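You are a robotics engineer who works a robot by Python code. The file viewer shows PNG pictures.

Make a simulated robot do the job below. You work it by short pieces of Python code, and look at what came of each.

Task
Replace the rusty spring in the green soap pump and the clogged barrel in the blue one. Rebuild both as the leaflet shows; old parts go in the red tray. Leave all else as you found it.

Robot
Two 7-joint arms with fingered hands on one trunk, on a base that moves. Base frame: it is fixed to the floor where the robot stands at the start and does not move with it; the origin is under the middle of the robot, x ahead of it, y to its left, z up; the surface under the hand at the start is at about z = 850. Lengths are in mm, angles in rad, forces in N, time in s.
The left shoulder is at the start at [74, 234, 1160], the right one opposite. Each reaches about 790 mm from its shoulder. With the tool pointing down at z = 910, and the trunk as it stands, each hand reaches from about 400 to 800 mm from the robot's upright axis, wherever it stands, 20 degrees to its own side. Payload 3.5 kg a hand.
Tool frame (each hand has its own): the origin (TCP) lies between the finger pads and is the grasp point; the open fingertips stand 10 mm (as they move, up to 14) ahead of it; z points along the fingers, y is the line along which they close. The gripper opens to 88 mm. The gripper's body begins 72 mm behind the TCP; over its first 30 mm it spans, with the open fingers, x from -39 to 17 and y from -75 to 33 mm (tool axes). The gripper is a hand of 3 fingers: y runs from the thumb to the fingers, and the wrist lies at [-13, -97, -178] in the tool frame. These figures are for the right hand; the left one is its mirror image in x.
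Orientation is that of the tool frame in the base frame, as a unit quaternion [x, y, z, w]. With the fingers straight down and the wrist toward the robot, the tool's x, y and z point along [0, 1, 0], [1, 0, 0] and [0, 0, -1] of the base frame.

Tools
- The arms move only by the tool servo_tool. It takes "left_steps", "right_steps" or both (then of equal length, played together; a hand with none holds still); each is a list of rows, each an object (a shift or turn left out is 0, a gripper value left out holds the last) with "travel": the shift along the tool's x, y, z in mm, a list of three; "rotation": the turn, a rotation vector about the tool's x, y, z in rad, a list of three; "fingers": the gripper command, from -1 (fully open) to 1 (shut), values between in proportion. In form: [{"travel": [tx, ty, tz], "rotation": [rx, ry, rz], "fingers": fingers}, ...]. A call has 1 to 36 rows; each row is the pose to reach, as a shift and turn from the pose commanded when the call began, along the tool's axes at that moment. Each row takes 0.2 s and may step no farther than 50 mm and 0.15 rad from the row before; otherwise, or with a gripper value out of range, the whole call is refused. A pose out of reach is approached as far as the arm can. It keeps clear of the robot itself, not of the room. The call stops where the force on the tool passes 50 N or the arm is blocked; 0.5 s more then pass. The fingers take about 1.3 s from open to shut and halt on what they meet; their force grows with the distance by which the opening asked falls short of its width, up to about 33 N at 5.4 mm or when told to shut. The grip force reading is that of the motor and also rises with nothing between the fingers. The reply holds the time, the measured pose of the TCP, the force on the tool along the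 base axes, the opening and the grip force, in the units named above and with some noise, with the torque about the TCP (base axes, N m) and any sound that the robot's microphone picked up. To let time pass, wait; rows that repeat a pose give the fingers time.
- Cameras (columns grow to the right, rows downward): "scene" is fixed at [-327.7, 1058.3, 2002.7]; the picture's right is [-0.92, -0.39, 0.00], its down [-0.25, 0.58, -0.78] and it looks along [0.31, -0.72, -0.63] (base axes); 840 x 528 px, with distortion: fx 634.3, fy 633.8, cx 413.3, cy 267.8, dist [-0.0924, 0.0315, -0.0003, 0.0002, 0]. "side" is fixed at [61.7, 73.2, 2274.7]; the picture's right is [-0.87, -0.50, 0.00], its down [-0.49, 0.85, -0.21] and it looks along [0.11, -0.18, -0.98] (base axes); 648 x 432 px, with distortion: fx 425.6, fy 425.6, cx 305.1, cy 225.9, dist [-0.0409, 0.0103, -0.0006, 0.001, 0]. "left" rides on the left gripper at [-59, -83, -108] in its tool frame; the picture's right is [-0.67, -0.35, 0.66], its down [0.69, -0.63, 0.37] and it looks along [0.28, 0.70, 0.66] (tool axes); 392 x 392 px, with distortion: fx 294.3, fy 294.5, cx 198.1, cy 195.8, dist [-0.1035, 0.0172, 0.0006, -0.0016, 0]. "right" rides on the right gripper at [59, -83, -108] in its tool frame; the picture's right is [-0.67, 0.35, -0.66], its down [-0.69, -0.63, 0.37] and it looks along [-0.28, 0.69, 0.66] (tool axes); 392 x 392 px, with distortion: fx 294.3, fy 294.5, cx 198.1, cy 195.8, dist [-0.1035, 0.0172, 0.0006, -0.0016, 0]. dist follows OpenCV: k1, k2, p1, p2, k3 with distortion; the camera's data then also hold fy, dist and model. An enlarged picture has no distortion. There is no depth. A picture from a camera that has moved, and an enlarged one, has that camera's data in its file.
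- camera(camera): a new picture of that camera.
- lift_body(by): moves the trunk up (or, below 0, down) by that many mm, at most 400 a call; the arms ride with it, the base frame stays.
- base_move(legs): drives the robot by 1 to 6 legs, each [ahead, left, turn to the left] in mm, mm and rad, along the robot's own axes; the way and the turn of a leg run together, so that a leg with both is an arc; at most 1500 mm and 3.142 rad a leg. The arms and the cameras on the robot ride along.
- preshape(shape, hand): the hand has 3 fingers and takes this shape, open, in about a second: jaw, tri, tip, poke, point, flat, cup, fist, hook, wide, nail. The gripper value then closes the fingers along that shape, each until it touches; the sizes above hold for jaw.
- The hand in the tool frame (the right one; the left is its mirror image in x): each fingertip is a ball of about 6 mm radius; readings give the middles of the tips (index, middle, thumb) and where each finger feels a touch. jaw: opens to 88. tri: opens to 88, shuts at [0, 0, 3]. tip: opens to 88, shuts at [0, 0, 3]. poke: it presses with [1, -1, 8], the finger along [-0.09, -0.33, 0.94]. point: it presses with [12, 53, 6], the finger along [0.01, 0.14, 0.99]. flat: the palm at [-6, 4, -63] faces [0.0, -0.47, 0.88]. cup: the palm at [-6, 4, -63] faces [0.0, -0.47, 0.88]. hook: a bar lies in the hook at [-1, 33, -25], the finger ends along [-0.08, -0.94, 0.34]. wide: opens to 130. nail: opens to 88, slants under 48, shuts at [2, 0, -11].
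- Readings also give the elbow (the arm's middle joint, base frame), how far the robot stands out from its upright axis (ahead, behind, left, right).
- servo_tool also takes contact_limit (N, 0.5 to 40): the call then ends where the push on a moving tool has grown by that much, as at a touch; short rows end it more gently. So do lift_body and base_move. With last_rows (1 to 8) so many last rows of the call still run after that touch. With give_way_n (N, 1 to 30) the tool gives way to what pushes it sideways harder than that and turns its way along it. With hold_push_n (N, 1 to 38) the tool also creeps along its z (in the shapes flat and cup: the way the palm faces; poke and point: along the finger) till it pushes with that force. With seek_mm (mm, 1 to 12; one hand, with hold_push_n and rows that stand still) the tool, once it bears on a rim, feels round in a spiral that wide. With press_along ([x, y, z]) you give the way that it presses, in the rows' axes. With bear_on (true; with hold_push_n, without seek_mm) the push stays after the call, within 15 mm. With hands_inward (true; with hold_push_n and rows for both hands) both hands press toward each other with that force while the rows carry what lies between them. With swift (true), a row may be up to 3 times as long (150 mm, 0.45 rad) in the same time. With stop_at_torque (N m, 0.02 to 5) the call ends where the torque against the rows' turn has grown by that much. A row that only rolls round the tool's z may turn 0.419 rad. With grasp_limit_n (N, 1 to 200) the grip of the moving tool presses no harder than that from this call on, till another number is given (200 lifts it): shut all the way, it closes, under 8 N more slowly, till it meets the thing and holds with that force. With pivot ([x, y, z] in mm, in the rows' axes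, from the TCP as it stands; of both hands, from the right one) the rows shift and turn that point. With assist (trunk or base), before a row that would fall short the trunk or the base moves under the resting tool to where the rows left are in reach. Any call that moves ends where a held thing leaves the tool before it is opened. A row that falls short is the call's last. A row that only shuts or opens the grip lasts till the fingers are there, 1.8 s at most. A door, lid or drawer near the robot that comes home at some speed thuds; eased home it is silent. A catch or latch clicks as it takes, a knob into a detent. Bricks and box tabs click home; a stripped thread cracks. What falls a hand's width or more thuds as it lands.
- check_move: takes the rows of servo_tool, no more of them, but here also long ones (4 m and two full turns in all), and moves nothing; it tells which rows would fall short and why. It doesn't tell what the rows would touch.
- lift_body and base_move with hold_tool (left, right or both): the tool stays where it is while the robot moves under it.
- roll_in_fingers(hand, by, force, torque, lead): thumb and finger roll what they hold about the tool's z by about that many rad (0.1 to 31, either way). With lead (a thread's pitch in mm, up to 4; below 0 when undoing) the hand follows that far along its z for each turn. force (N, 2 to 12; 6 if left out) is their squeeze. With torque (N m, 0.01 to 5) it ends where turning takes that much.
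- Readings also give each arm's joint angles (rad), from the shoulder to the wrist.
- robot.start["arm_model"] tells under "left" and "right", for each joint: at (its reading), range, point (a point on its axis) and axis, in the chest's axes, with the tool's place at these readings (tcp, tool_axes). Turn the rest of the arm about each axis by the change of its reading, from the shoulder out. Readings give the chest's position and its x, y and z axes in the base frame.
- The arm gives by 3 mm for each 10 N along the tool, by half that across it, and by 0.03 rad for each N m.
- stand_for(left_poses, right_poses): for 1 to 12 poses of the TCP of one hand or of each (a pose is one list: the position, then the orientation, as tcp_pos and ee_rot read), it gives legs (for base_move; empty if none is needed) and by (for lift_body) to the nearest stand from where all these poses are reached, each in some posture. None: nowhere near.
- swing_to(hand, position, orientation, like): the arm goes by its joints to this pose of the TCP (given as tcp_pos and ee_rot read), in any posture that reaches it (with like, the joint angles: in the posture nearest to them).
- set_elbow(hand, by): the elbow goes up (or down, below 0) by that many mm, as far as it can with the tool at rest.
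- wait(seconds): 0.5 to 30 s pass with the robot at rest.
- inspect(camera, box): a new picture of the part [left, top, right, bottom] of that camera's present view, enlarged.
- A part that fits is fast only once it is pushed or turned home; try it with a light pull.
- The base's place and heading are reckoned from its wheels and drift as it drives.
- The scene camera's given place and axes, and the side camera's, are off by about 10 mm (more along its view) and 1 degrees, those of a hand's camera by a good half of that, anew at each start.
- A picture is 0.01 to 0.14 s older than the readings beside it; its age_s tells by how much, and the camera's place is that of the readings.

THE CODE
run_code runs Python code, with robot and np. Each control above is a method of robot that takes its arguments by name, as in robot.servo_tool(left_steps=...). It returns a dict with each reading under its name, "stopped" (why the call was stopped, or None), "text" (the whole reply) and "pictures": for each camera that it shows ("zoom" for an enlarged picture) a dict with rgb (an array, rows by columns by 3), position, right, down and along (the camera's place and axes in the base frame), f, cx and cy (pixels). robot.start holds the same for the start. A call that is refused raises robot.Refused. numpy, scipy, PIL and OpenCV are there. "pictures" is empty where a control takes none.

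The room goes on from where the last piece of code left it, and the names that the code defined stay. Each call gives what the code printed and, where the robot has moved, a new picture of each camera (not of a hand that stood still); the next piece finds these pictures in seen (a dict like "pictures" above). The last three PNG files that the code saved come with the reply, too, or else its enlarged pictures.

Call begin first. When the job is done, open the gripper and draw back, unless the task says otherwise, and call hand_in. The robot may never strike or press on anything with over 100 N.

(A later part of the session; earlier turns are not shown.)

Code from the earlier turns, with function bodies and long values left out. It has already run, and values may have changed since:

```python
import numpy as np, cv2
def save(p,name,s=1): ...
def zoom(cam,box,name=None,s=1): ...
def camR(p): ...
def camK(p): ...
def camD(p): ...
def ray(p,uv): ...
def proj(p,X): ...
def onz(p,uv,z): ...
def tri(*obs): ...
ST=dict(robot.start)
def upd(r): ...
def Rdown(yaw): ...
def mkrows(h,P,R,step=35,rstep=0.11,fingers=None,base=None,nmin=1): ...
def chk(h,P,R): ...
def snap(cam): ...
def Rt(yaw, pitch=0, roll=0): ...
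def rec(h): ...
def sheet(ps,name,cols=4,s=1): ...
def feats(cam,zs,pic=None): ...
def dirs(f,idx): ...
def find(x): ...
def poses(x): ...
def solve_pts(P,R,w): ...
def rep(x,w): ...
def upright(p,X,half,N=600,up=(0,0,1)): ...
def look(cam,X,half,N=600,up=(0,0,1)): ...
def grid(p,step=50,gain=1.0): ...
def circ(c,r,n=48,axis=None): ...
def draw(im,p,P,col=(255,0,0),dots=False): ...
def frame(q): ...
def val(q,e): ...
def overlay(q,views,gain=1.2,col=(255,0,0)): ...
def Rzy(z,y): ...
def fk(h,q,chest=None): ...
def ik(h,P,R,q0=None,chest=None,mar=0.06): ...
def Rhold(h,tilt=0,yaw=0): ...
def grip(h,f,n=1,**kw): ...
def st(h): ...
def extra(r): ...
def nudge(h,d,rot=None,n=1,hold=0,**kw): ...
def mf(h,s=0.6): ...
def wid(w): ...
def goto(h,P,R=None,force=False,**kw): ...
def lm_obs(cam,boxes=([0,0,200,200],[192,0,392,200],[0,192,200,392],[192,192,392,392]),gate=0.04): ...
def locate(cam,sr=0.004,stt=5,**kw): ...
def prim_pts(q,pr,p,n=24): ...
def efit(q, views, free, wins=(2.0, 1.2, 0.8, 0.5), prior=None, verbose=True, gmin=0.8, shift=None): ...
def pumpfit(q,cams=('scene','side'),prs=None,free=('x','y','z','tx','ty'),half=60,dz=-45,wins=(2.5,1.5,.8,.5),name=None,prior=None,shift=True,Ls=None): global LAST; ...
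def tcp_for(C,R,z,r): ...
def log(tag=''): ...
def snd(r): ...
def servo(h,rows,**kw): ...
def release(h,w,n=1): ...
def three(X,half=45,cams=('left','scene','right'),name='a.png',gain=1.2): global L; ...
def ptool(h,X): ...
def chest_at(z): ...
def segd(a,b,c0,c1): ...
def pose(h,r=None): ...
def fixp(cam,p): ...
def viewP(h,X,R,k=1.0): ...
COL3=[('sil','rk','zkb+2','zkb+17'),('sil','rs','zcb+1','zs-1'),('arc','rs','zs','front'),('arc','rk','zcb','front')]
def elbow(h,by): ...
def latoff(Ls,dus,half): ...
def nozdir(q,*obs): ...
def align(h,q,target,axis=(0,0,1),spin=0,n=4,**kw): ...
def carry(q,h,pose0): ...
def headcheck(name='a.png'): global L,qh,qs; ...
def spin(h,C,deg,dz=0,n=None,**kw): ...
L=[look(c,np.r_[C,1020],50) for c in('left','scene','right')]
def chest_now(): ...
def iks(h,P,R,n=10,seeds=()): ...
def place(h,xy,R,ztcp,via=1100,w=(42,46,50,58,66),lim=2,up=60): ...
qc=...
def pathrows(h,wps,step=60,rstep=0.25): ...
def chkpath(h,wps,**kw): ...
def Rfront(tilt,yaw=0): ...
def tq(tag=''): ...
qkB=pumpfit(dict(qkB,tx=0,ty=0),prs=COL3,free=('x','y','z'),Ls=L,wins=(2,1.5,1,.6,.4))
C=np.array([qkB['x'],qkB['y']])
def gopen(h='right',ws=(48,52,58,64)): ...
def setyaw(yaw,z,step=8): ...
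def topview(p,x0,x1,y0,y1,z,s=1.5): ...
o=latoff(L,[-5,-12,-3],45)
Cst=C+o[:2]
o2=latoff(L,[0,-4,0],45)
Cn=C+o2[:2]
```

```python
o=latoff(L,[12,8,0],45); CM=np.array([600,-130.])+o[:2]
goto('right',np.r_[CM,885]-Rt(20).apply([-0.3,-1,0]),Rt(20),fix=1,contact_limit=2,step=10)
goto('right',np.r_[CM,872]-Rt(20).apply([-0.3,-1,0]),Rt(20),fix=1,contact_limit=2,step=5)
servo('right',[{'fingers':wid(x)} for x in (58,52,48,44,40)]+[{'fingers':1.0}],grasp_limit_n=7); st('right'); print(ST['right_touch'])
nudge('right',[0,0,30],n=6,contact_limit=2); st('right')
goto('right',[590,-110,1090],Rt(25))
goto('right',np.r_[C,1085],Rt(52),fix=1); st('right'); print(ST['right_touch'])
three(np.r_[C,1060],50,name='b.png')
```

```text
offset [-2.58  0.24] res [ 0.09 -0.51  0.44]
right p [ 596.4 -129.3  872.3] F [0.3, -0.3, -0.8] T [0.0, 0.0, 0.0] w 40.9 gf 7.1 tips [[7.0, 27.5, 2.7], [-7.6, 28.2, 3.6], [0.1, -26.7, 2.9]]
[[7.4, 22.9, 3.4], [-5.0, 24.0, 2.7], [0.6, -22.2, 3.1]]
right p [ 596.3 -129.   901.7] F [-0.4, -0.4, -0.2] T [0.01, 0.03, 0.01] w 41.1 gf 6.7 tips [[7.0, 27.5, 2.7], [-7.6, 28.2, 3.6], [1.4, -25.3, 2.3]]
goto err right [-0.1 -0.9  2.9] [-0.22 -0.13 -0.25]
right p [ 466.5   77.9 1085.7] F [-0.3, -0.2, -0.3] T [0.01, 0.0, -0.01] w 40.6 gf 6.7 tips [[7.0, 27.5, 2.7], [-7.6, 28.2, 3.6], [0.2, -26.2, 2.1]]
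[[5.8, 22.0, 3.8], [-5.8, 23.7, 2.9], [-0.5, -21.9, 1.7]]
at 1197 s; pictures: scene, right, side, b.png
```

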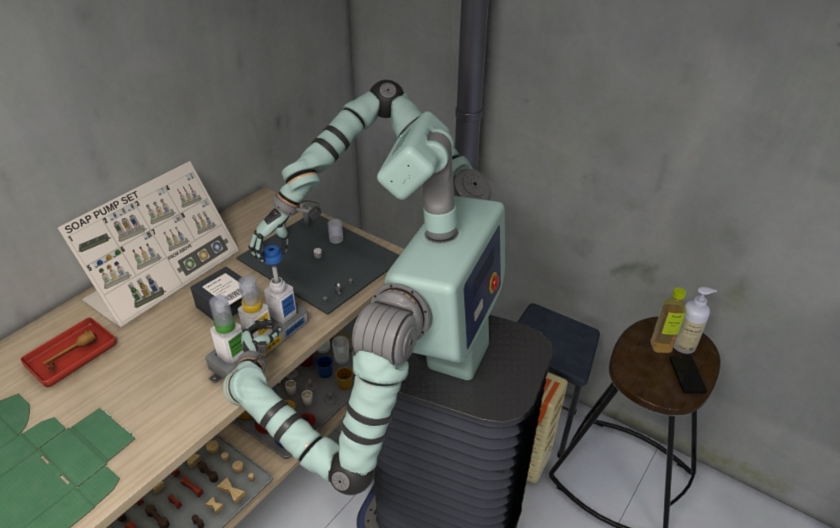

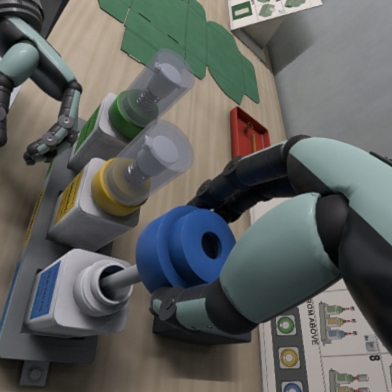

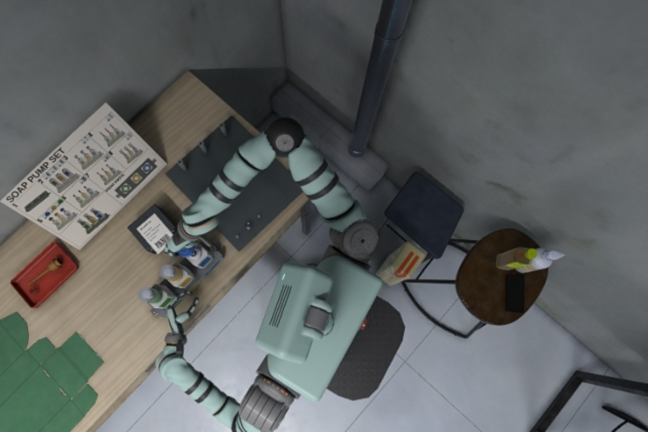

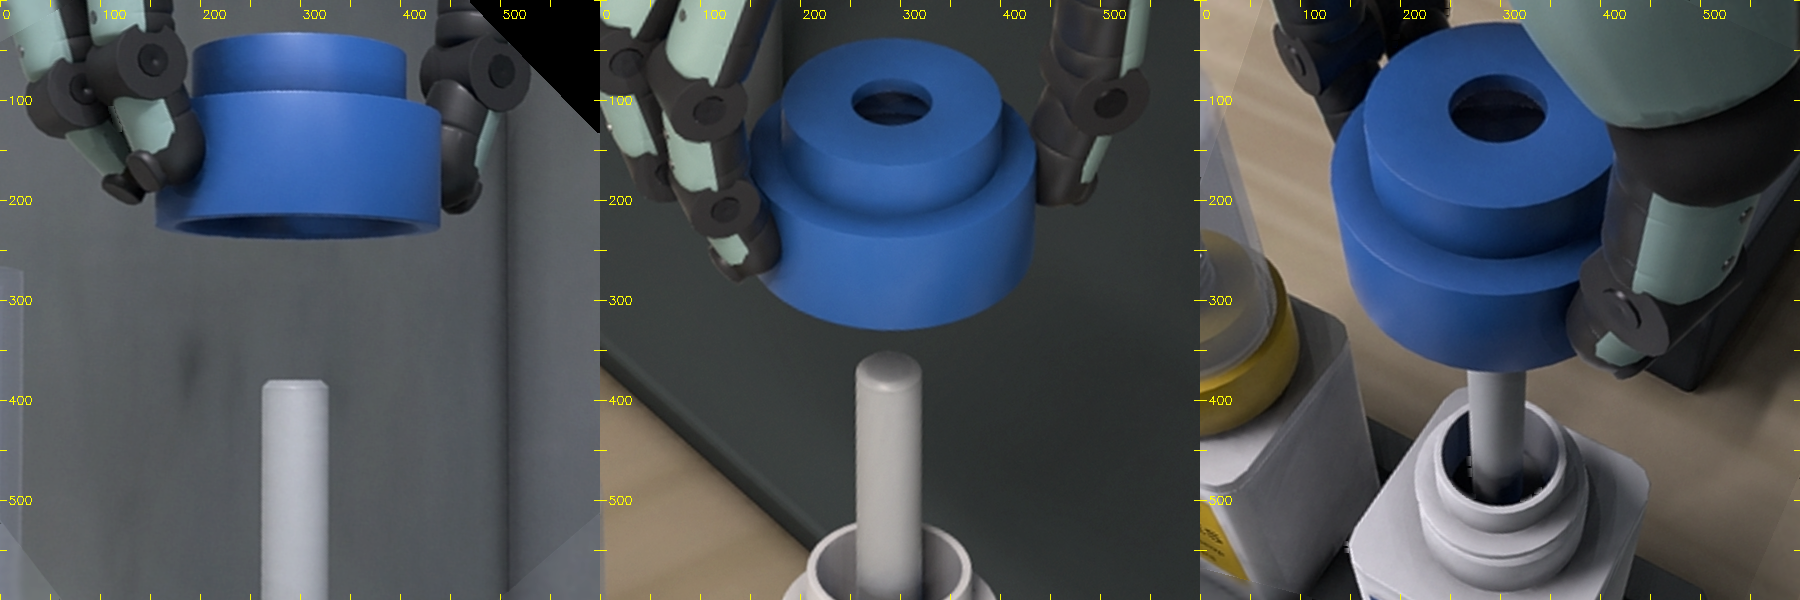

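```python
o=latoff(L,[-4,-3,-1],50)
p,R=pose('right')
goto('right',np.r_[p[:2]+o[:2],1038],R,contact_limit=2,step=8); st('right')
three(np.r_[C,1035],40,name='b.png')
```

```text
offset [0.5  0.31] res [ 0.08 -0.08  0.02]
goto err right [ 0.5  -1.11 -1.7 ] [0. 0. 0.]
right p [ 467.5   77.1 1036.3] F [-0.4, 0.1, 0.3] T [0.03, -0.01, 0.03] w 41.1 gf 7.2 tips [[7.0, 27.5, 2.7], [-7.6, 28.2, 3.6], [0.2, -26.2, 2.1]]
at 1200 s; pictures: scene, right, side, b.png
```

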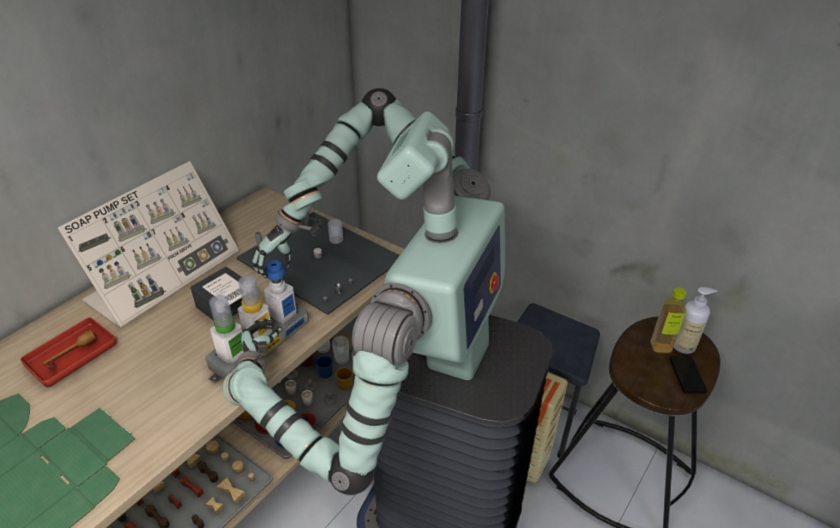

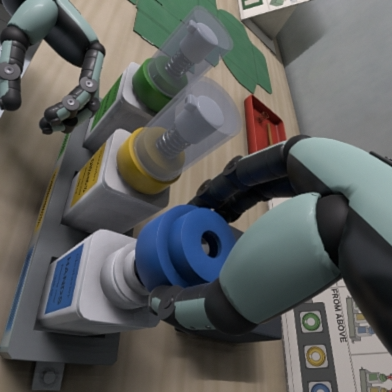

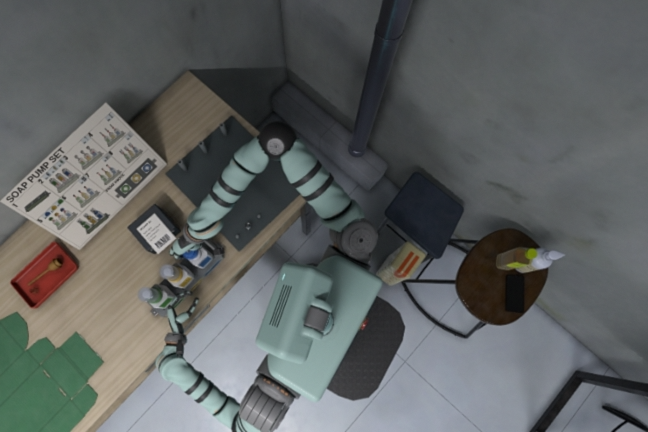

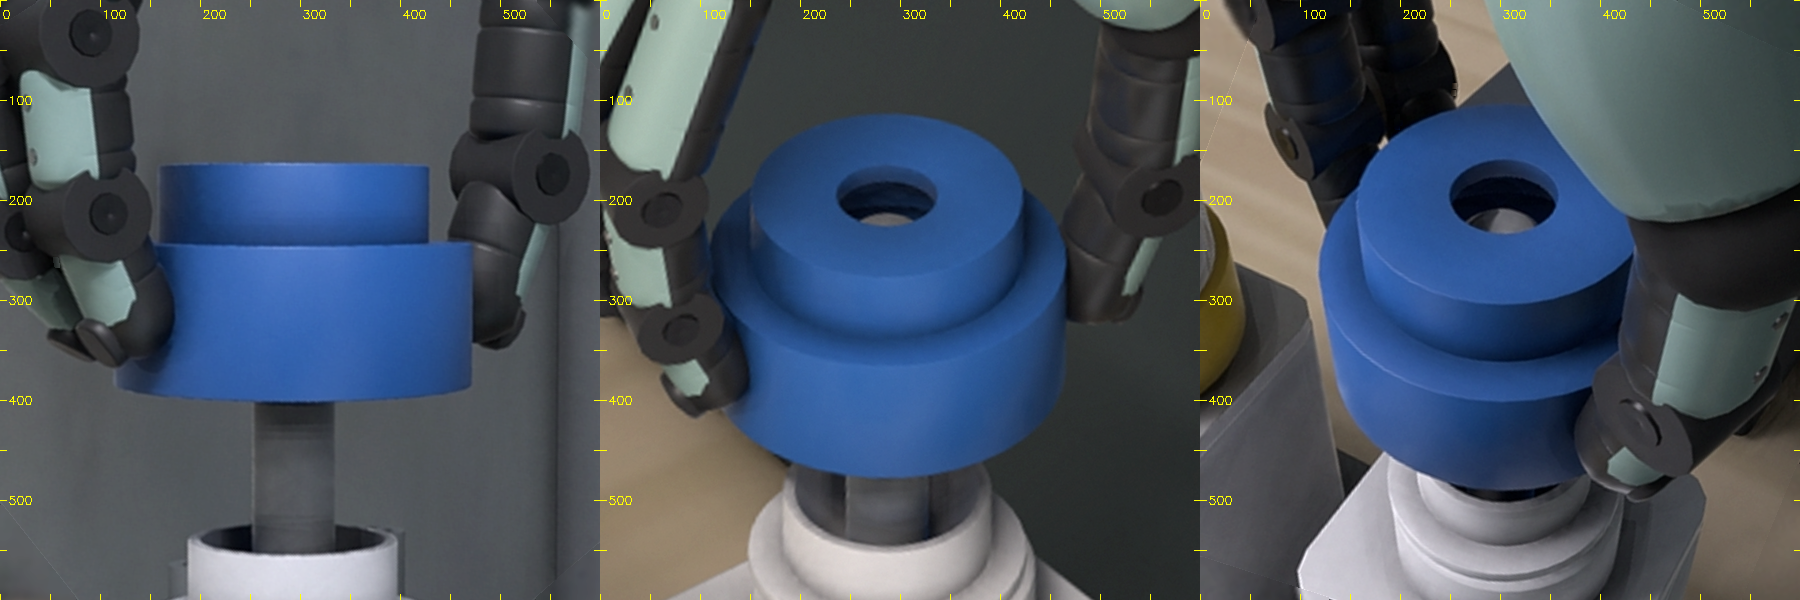

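```python
r=nudge('right',[0,0,-26],n=18,contact_limit=1.5); log(); st('right')
three(np.r_[C,1005],40,name='b.png')
```

```text
R [ 468.9   77.8 1011.3] [-0.22  0.52 -0.08] 40.8 | L [405.7 193.5 968.5] [0.08 0.01 0.  ] 13.3
right p [ 468.9   77.8 1011.3] F [1.1, -0.3, -0.5] T [-0.03, -0.02, 0.0] w 40.8 gf 7.2 tips [[7.0, 27.5, 2.7], [-7.6, 28.2, 3.6], [0.2, -26.2, 2.1]]
at 1204 s; pictures: scene, right, side, b.png
```

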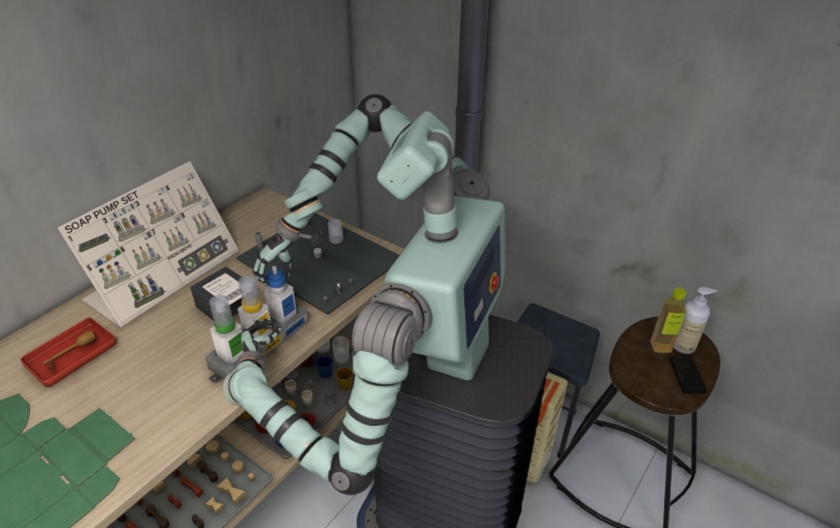

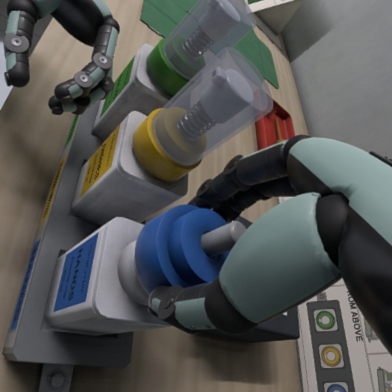

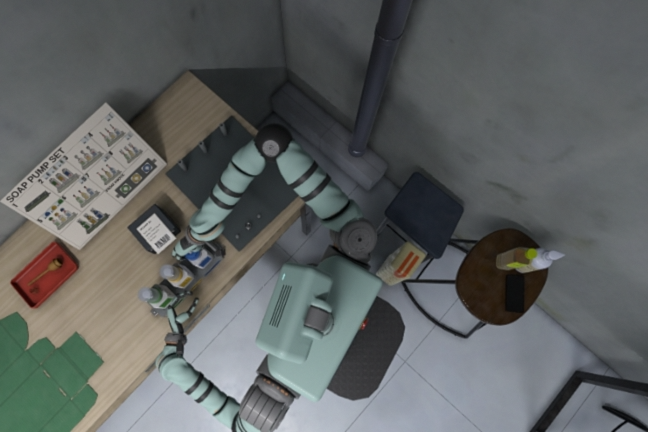

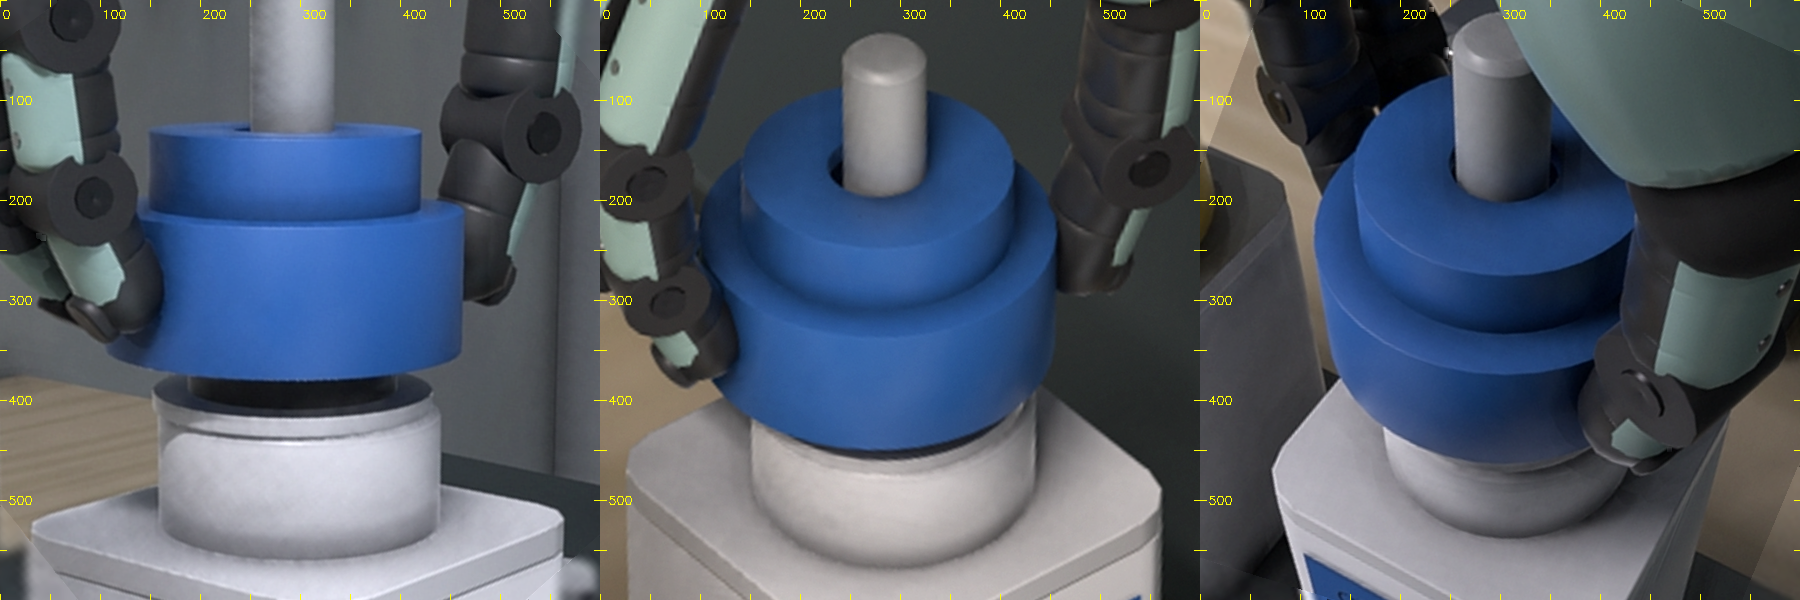

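```python
o=latoff(L,[14,15.5,7],40)
p,R=pose('right')
goto('right',p+o+[0,0,-1.5],R,contact_limit=2); st('right')
three(np.r_[C,1005],40,name='b.png')
```

```text
offset [-1.42 -1.44] res [ 0.06 -0.06  0.01]
right p [ 467.4   75.  1010. ] F [0.4, -0.8, -0.5] T [-0.03, 0.02, 0.03] w 40.8 gf 7.0 tips [[7.0, 27.5, 2.7], [-7.6, 28.2, 3.6], [0.2, -26.2, 2.1]]
at 1205 s; pictures: scene, side, b.png
```

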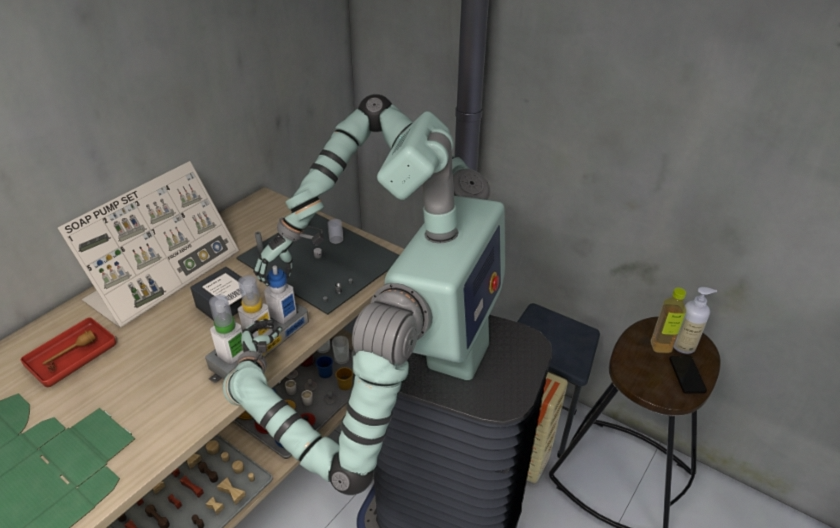

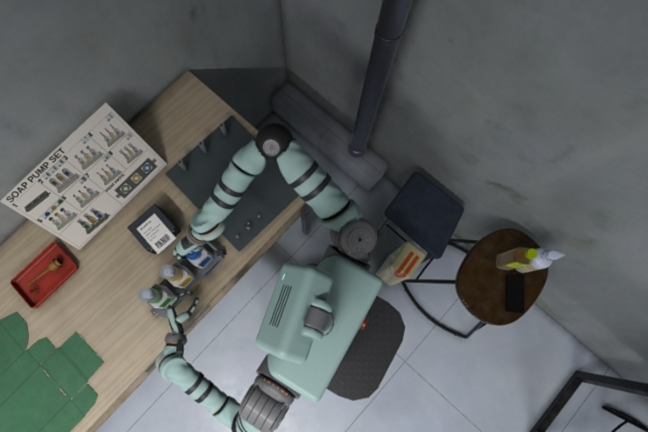

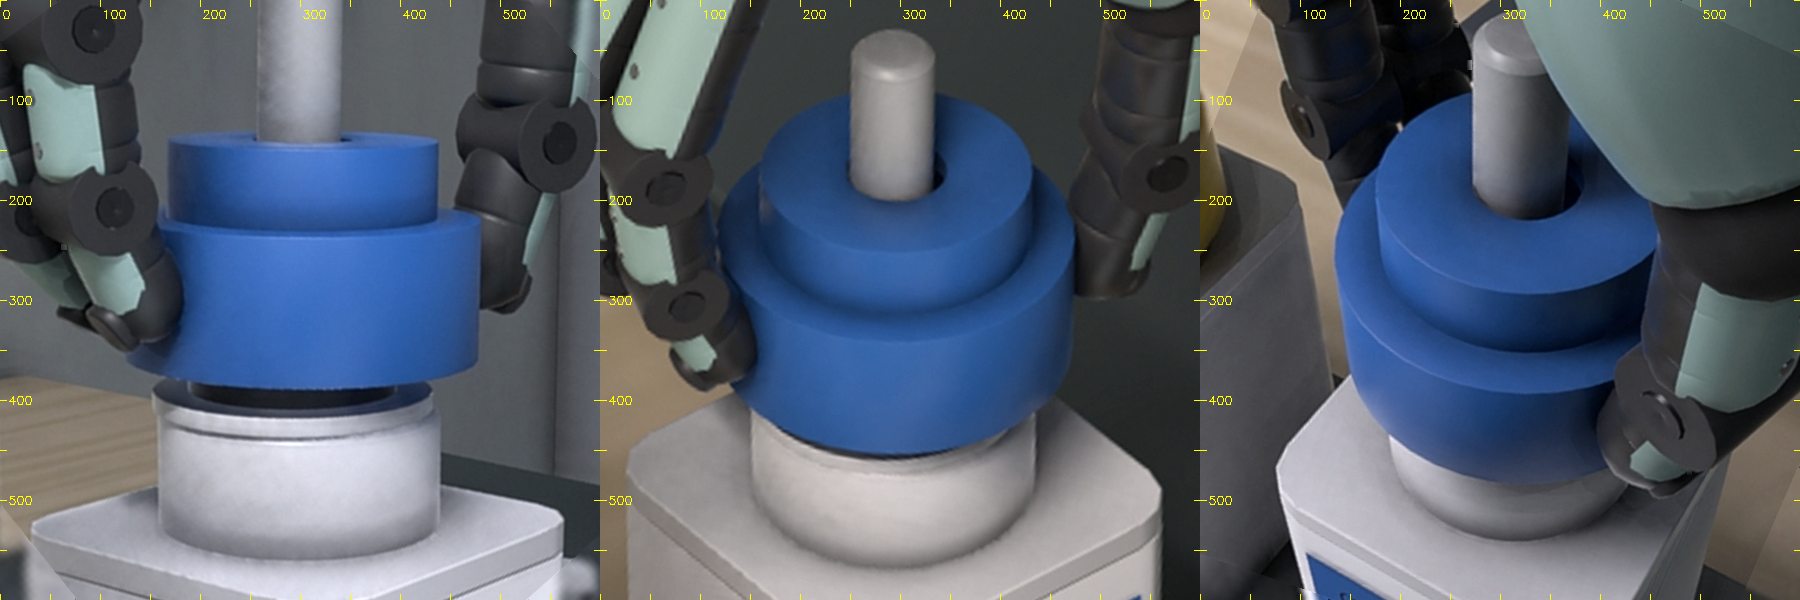

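```python
o=latoff(L,[-4,-4,-8],40)
nudge('right',o+[0,0,-1],n=2,contact_limit=2); st('right')
r=nudge('right',[0,0,-12],n=16,contact_limit=2.5); log(); st('right')
three(np.r_[C,1000],40,name='b.png')
```

```text
offset [-0.07  1.08] res [ 0.09 -0.1   0.02]
right p [ 467.7   76.4 1009.7] F [0.1, 1.0, 0.3] T [0.01, 0.02, 0.03] w 40.6 gf 7.0 tips [[7.0, 27.5, 2.7], [-9.0, 28.6, 3.9], [1.0, -26.4, 3.0]]
   > stopped in row 14 (right hand): the force on the tool changed by as much as was asked; the commanded pose now lies on the row's line, as far along as the tool got
 R [ 465.9   75.5 1000.5] [0.8  0.05 1.43] 40.1 | L [405.7 193.5 968.4] [-0.05 -0.22 -0.07] 13.3
right p [ 465.9   75.5 1000.5] F [0.0, 0.5, 1.2] T [-0.02, -0.03, -0.01] w 40.1 gf 7.4 tips [[7.0, 27.5, 2.7], [-6.9, 27.5, 3.1], [0.3, -25.8, 2.8]]
at 1209 s; pictures: scene, right, side, b.png
```

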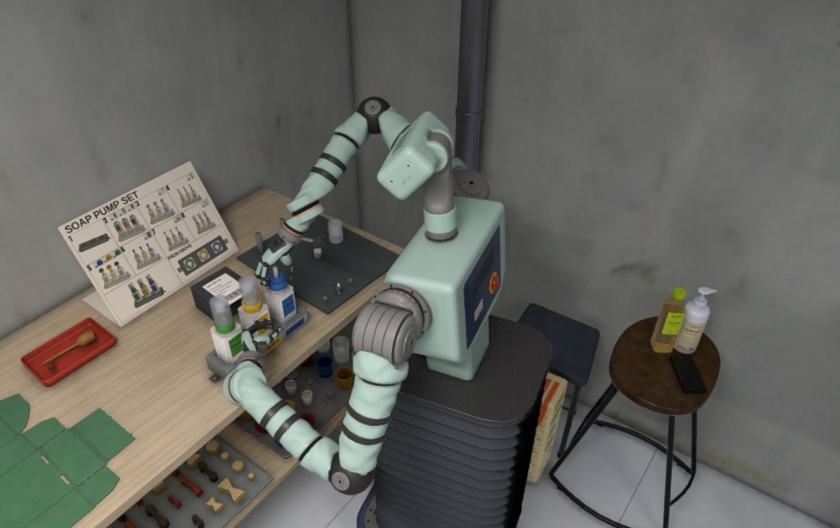

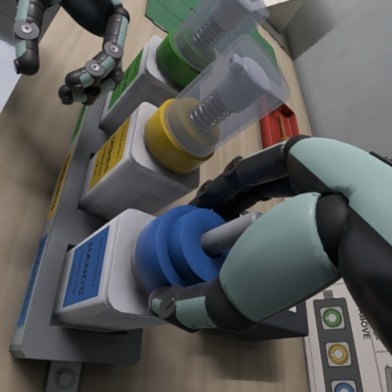

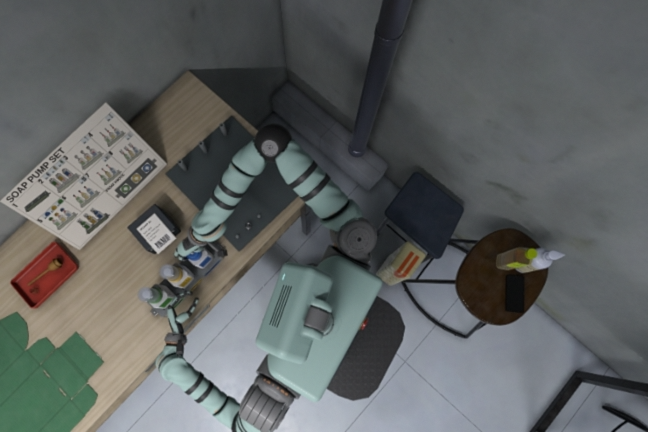

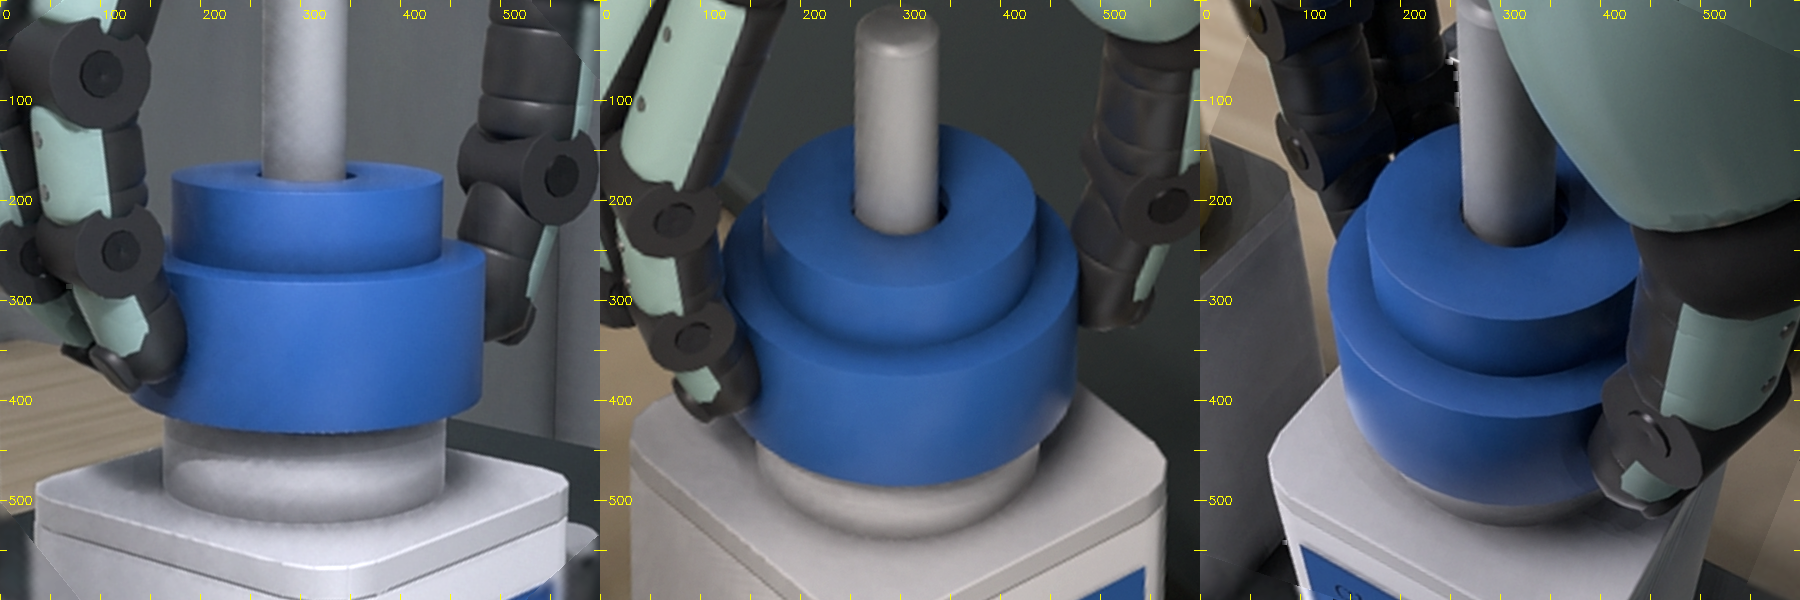

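```python
def cen():
    p,R=pose('right'); t=np.array(ST['right_fingertips'])[:,:2]
    A=2*(t[1:]-t[0]); b=(t[1:]**2).sum(1)-(t[0]**2).sum(); y=np.linalg.solve(A,b)
    y=np.array([0.3*np.clip(y[0],-3,3),(y[1]+1.0)/2]) 
    return (p+R.apply([y[0],y[1],0]))[:2]
def yawnow():
    R=pose('right')[1]; return np.degrees(np.arctan2(*R.apply([0,1,0])[[1,0]]))
def colz(name=None):
    global qc
    qc=pumpfit(qc,cams=('left','scene'),prs=COL3,free=('x','y','z'),half=45,dz=-65,wins=(2,1.2,.7),name=name); return qc['z']
qc=dict(qkB,x=467,y=77.7,z=1069.8,tx=0,ty=0); colz()
Cc=cen(); print(Cc)
y0=yawnow()
r=spin('right',Cc,-25-y0,dz=-1.3,stop_at_torque=0.15); log(); st('right'); TURN=y0-yawnow(); print(TURN, r['stopped'])
colz('b.png')
```

```text
{'x': 469.68, 'y': 75.28, 'z': 1067.04} med 0.069 inl 0.62 shifts [ 1.58 -2.28 -0.18  0.27]
[467.59  76.82]
 R [466.3  77.7 999.8] [ 0.22 -0.33  1.22] 40.9 | L [404.9 194.3 968.4] [ 0.08  0.16 -0.43] 13.3
right p [466.3  77.7 999.8] F [0.3, -0.6, 1.3] T [-0.01, -0.01, 0.03] w 40.9 gf 7.2 tips [[7.0, 27.5, 2.7], [-6.9, 27.5, 3.1], [-0.3, -26.2, 2.3]]
77.09549539195186 None
{'x': 470.54, 'y': 74.51, 'z': 1065.72} med 0.109 inl 0.5 shifts [ 1.29 -2.61 -0.17  0.31]
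at 1213 s; pictures: scene, right, side, b.png
```

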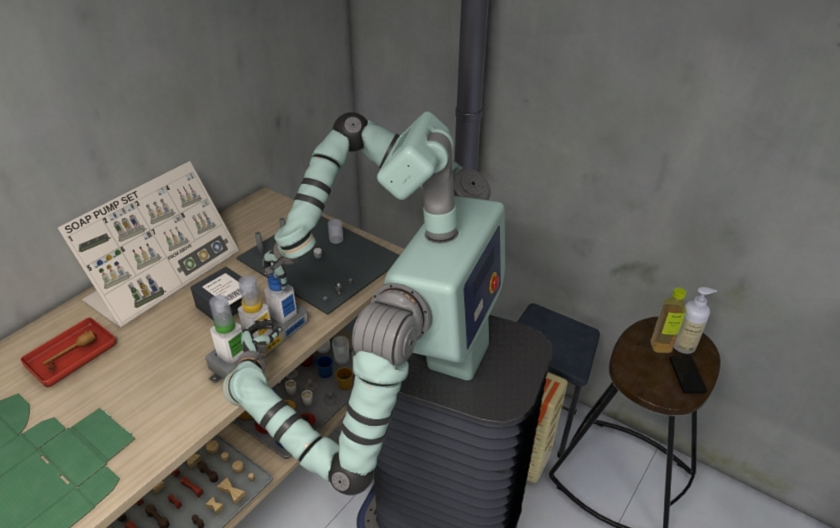

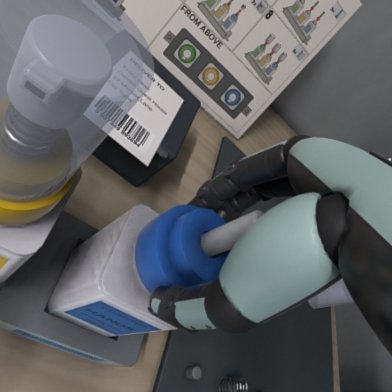

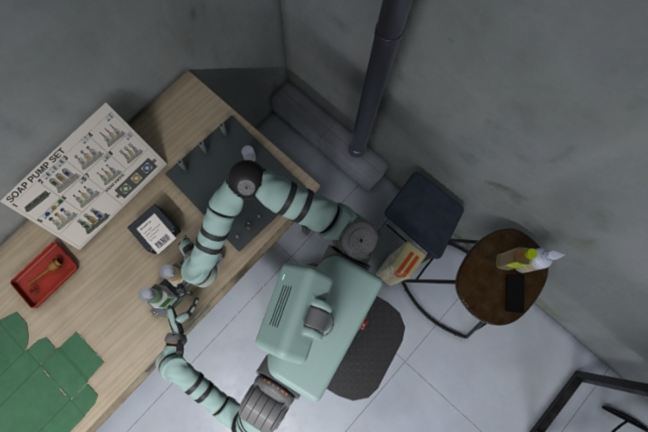

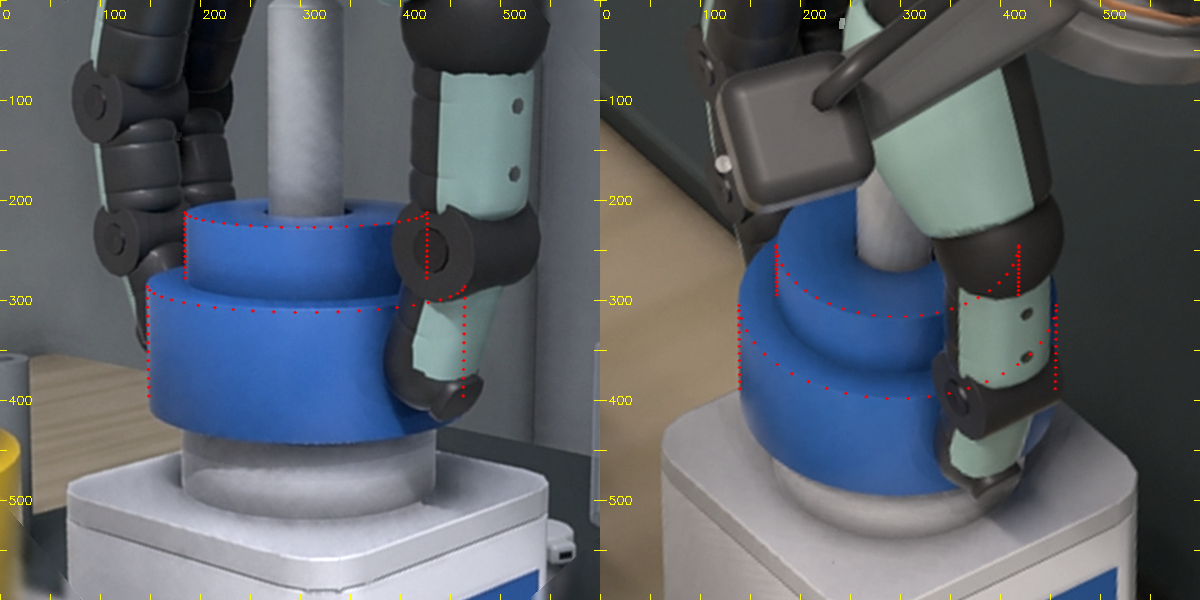

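```python
def gapL():
    p=look('left',np.r_[C,990],30); im=p['rgb'].astype(float)
    bl=(im[:,230:290,2]-im[:,230:290,0]).mean(1); v=np.where(bl>35)[0].max()
    return 990-(v-300)/10., p
GP=[]
def stroke(lim=0.15,f=7,y0=54,y1=-26,dz=None,n=None):
    global TURN,ZG
    Cc=cen(); 
    gopen('right',(46,52,58,62))
    spin('right',Cc,y0-yawnow(),n=10)
    goto('right',np.r_[CC,ZG]-Rt(y0).apply([0,1,0]),Rt(y0),fix=1,contact_limit=3)
    servo('right',[{'fingers':wid(x)} for x in (54,49,45,41)]+[{'fingers':1.0}],grasp_limit_n=f)
    Cc=cen(); ya=yawnow(); dz=-(ya-y1)/90.-0.4 if dz is None else dz
    r=spin('right',Cc,y1-ya,dz=dz,n=n,stop_at_torque=lim); d=ya-yawnow(); TURN+=d; ZG-=d/90.
    g,p=gapL(); GP.append(p)
    print('turn',round(d,1),'total',round(TURN),'cen',Cc,'z',pose('right')[0][2],'edge',g,'T',ST['right_ft_torque'],'F',ST['right_ft_force'],r['stopped'],r.get('heard'))
    return r
CC=np.array([467.2,77.3]); ZG=999.8
g,p=gapL(); print(g); GP.append(p)
for i in range(3):
    r=stroke()
    if r['stopped']: break
sheet([grid(p) for p in GP[-4:]],'b.png',2)
```

```text
981.2
goto err right [ 1.19 -2.29  0.  ] [ 0.07 -0.14  0.11]
turn 80.2 total 157 cen [468.52  74.82] z 1000.1 edge 979.6 T [0.01, 0.0, 0.02] F [0.5, 0.6, -0.2] None None
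turn 80.3 total 238 cen [466.86  76.56] z 998.7 edge 977.9 T [-0.02, -0.04, 0.0] F [-0.2, 0.4, 1.1] None None
turn 79.9 total 318 cen [467.35  77.04] z 996.3 edge 977.4 T [-0.04, -0.06, 0.04] F [1.2, 0.0, 2.0] None None
at 1248 s; pictures: scene, right, side, b.png
```

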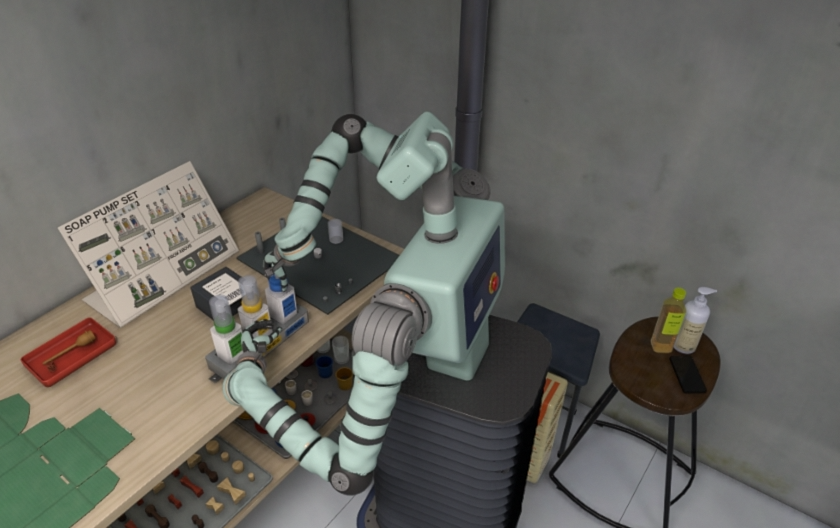

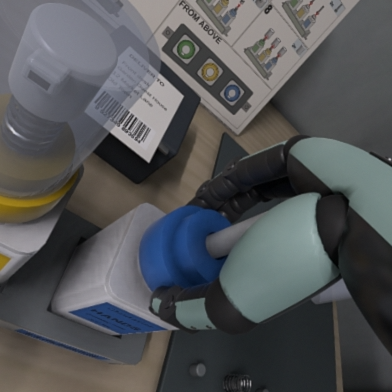

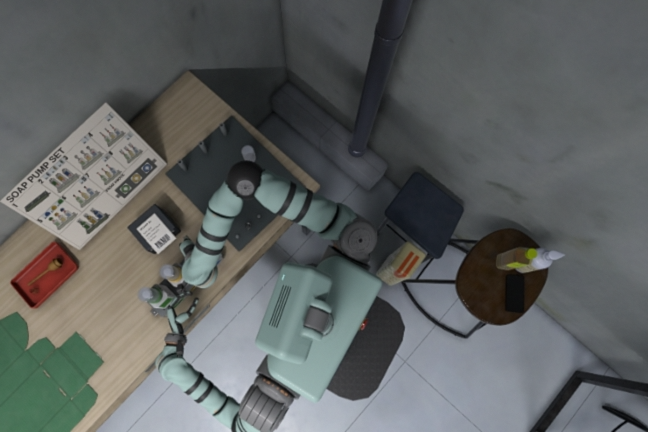

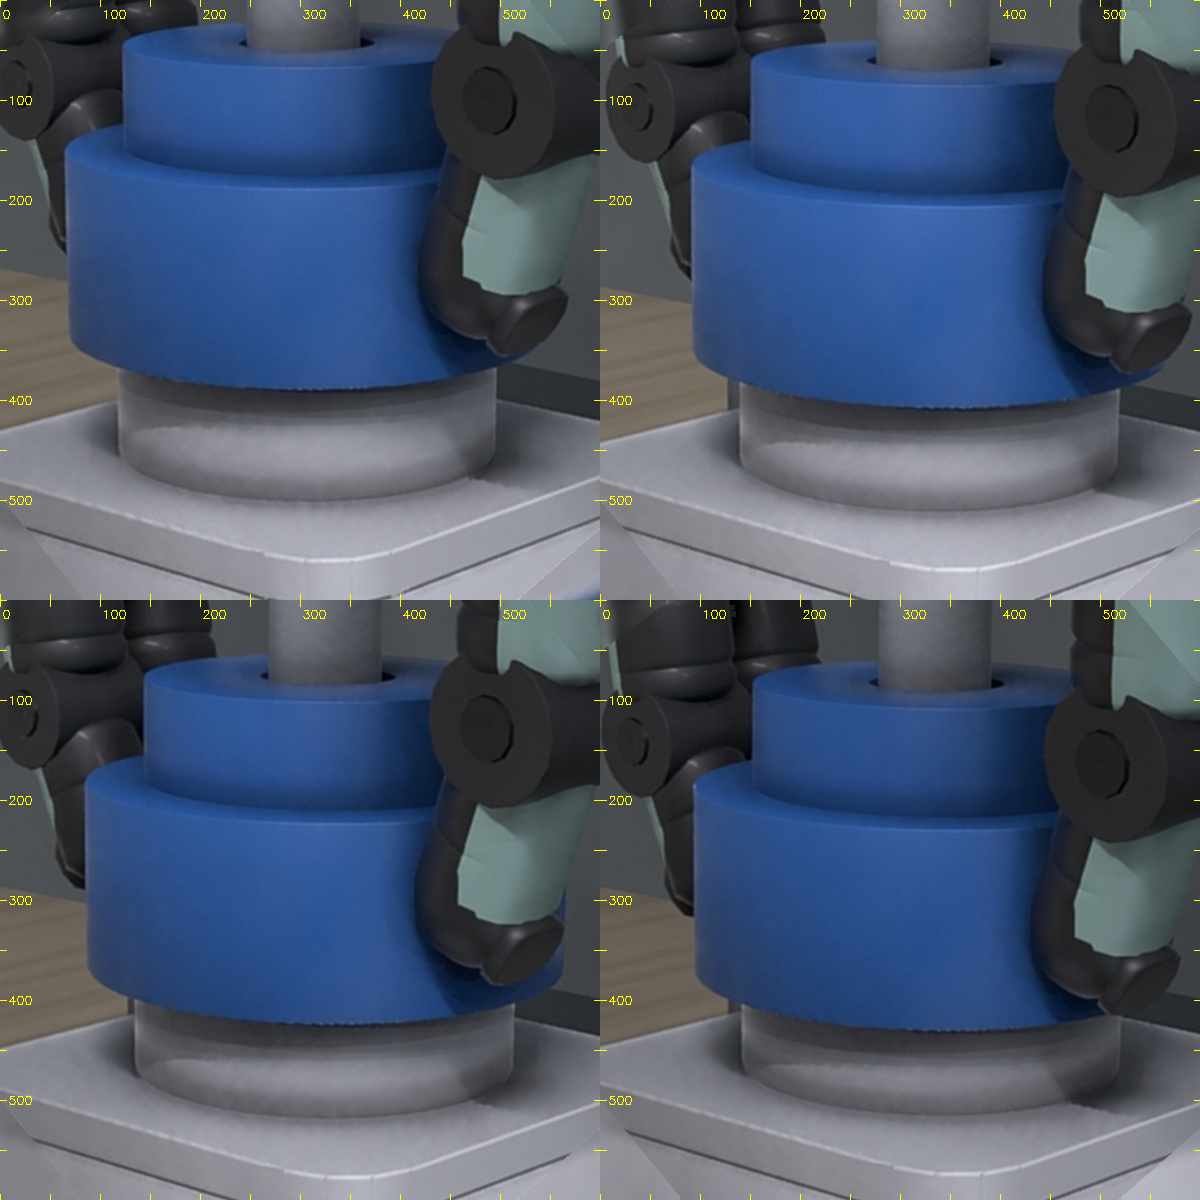

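```python
ZG+=1.0; CC=np.array([466.9,77.0])
for i in range(5):
    r=stroke()
    if r['stopped']: break
sheet([grid(p) for p in GP[-4:]],'b.png',2)
```

```text
goto err right [-0.31 -1.19 -2.63] [-0.11  0.04 -0.11]
turn 79.9 total 397 cen [467.    75.64] z 996.4 edge 976.2 T [0.0, 0.0, 0.0] F [0.6, 0.0, 2.1] None None
turn 80.1 total 478 cen [466.51  76.56] z 995.9 edge 975.0 T [0.03, -0.01, 0.05] F [0.8, -0.8, 0.8] None None
goto err right [ 2.29  1.81 -0.75] [-0.22  0.07 -0.11]
turn 80.1 total 558 cen [469.31  78.6 ] z 996.6 edge 974.1 T [-0.04, -0.03, 0.04] F [1.5, -0.8, 0.2] None None
turn 79.6 total 637 cen [469.22  76.89] z 994.9 edge 973.9 T [-0.01, -0.01, 0.08] F [0.3, 0.4, 2.9] None None
turn 79.8 total 717 cen [467.55  76.66] z 995.1 edge 973.5 T [-0.01, -0.08, 0.04] F [1.7, 0.4, 1.4] None None
at 1305 s; pictures: scene, side, b.png
```

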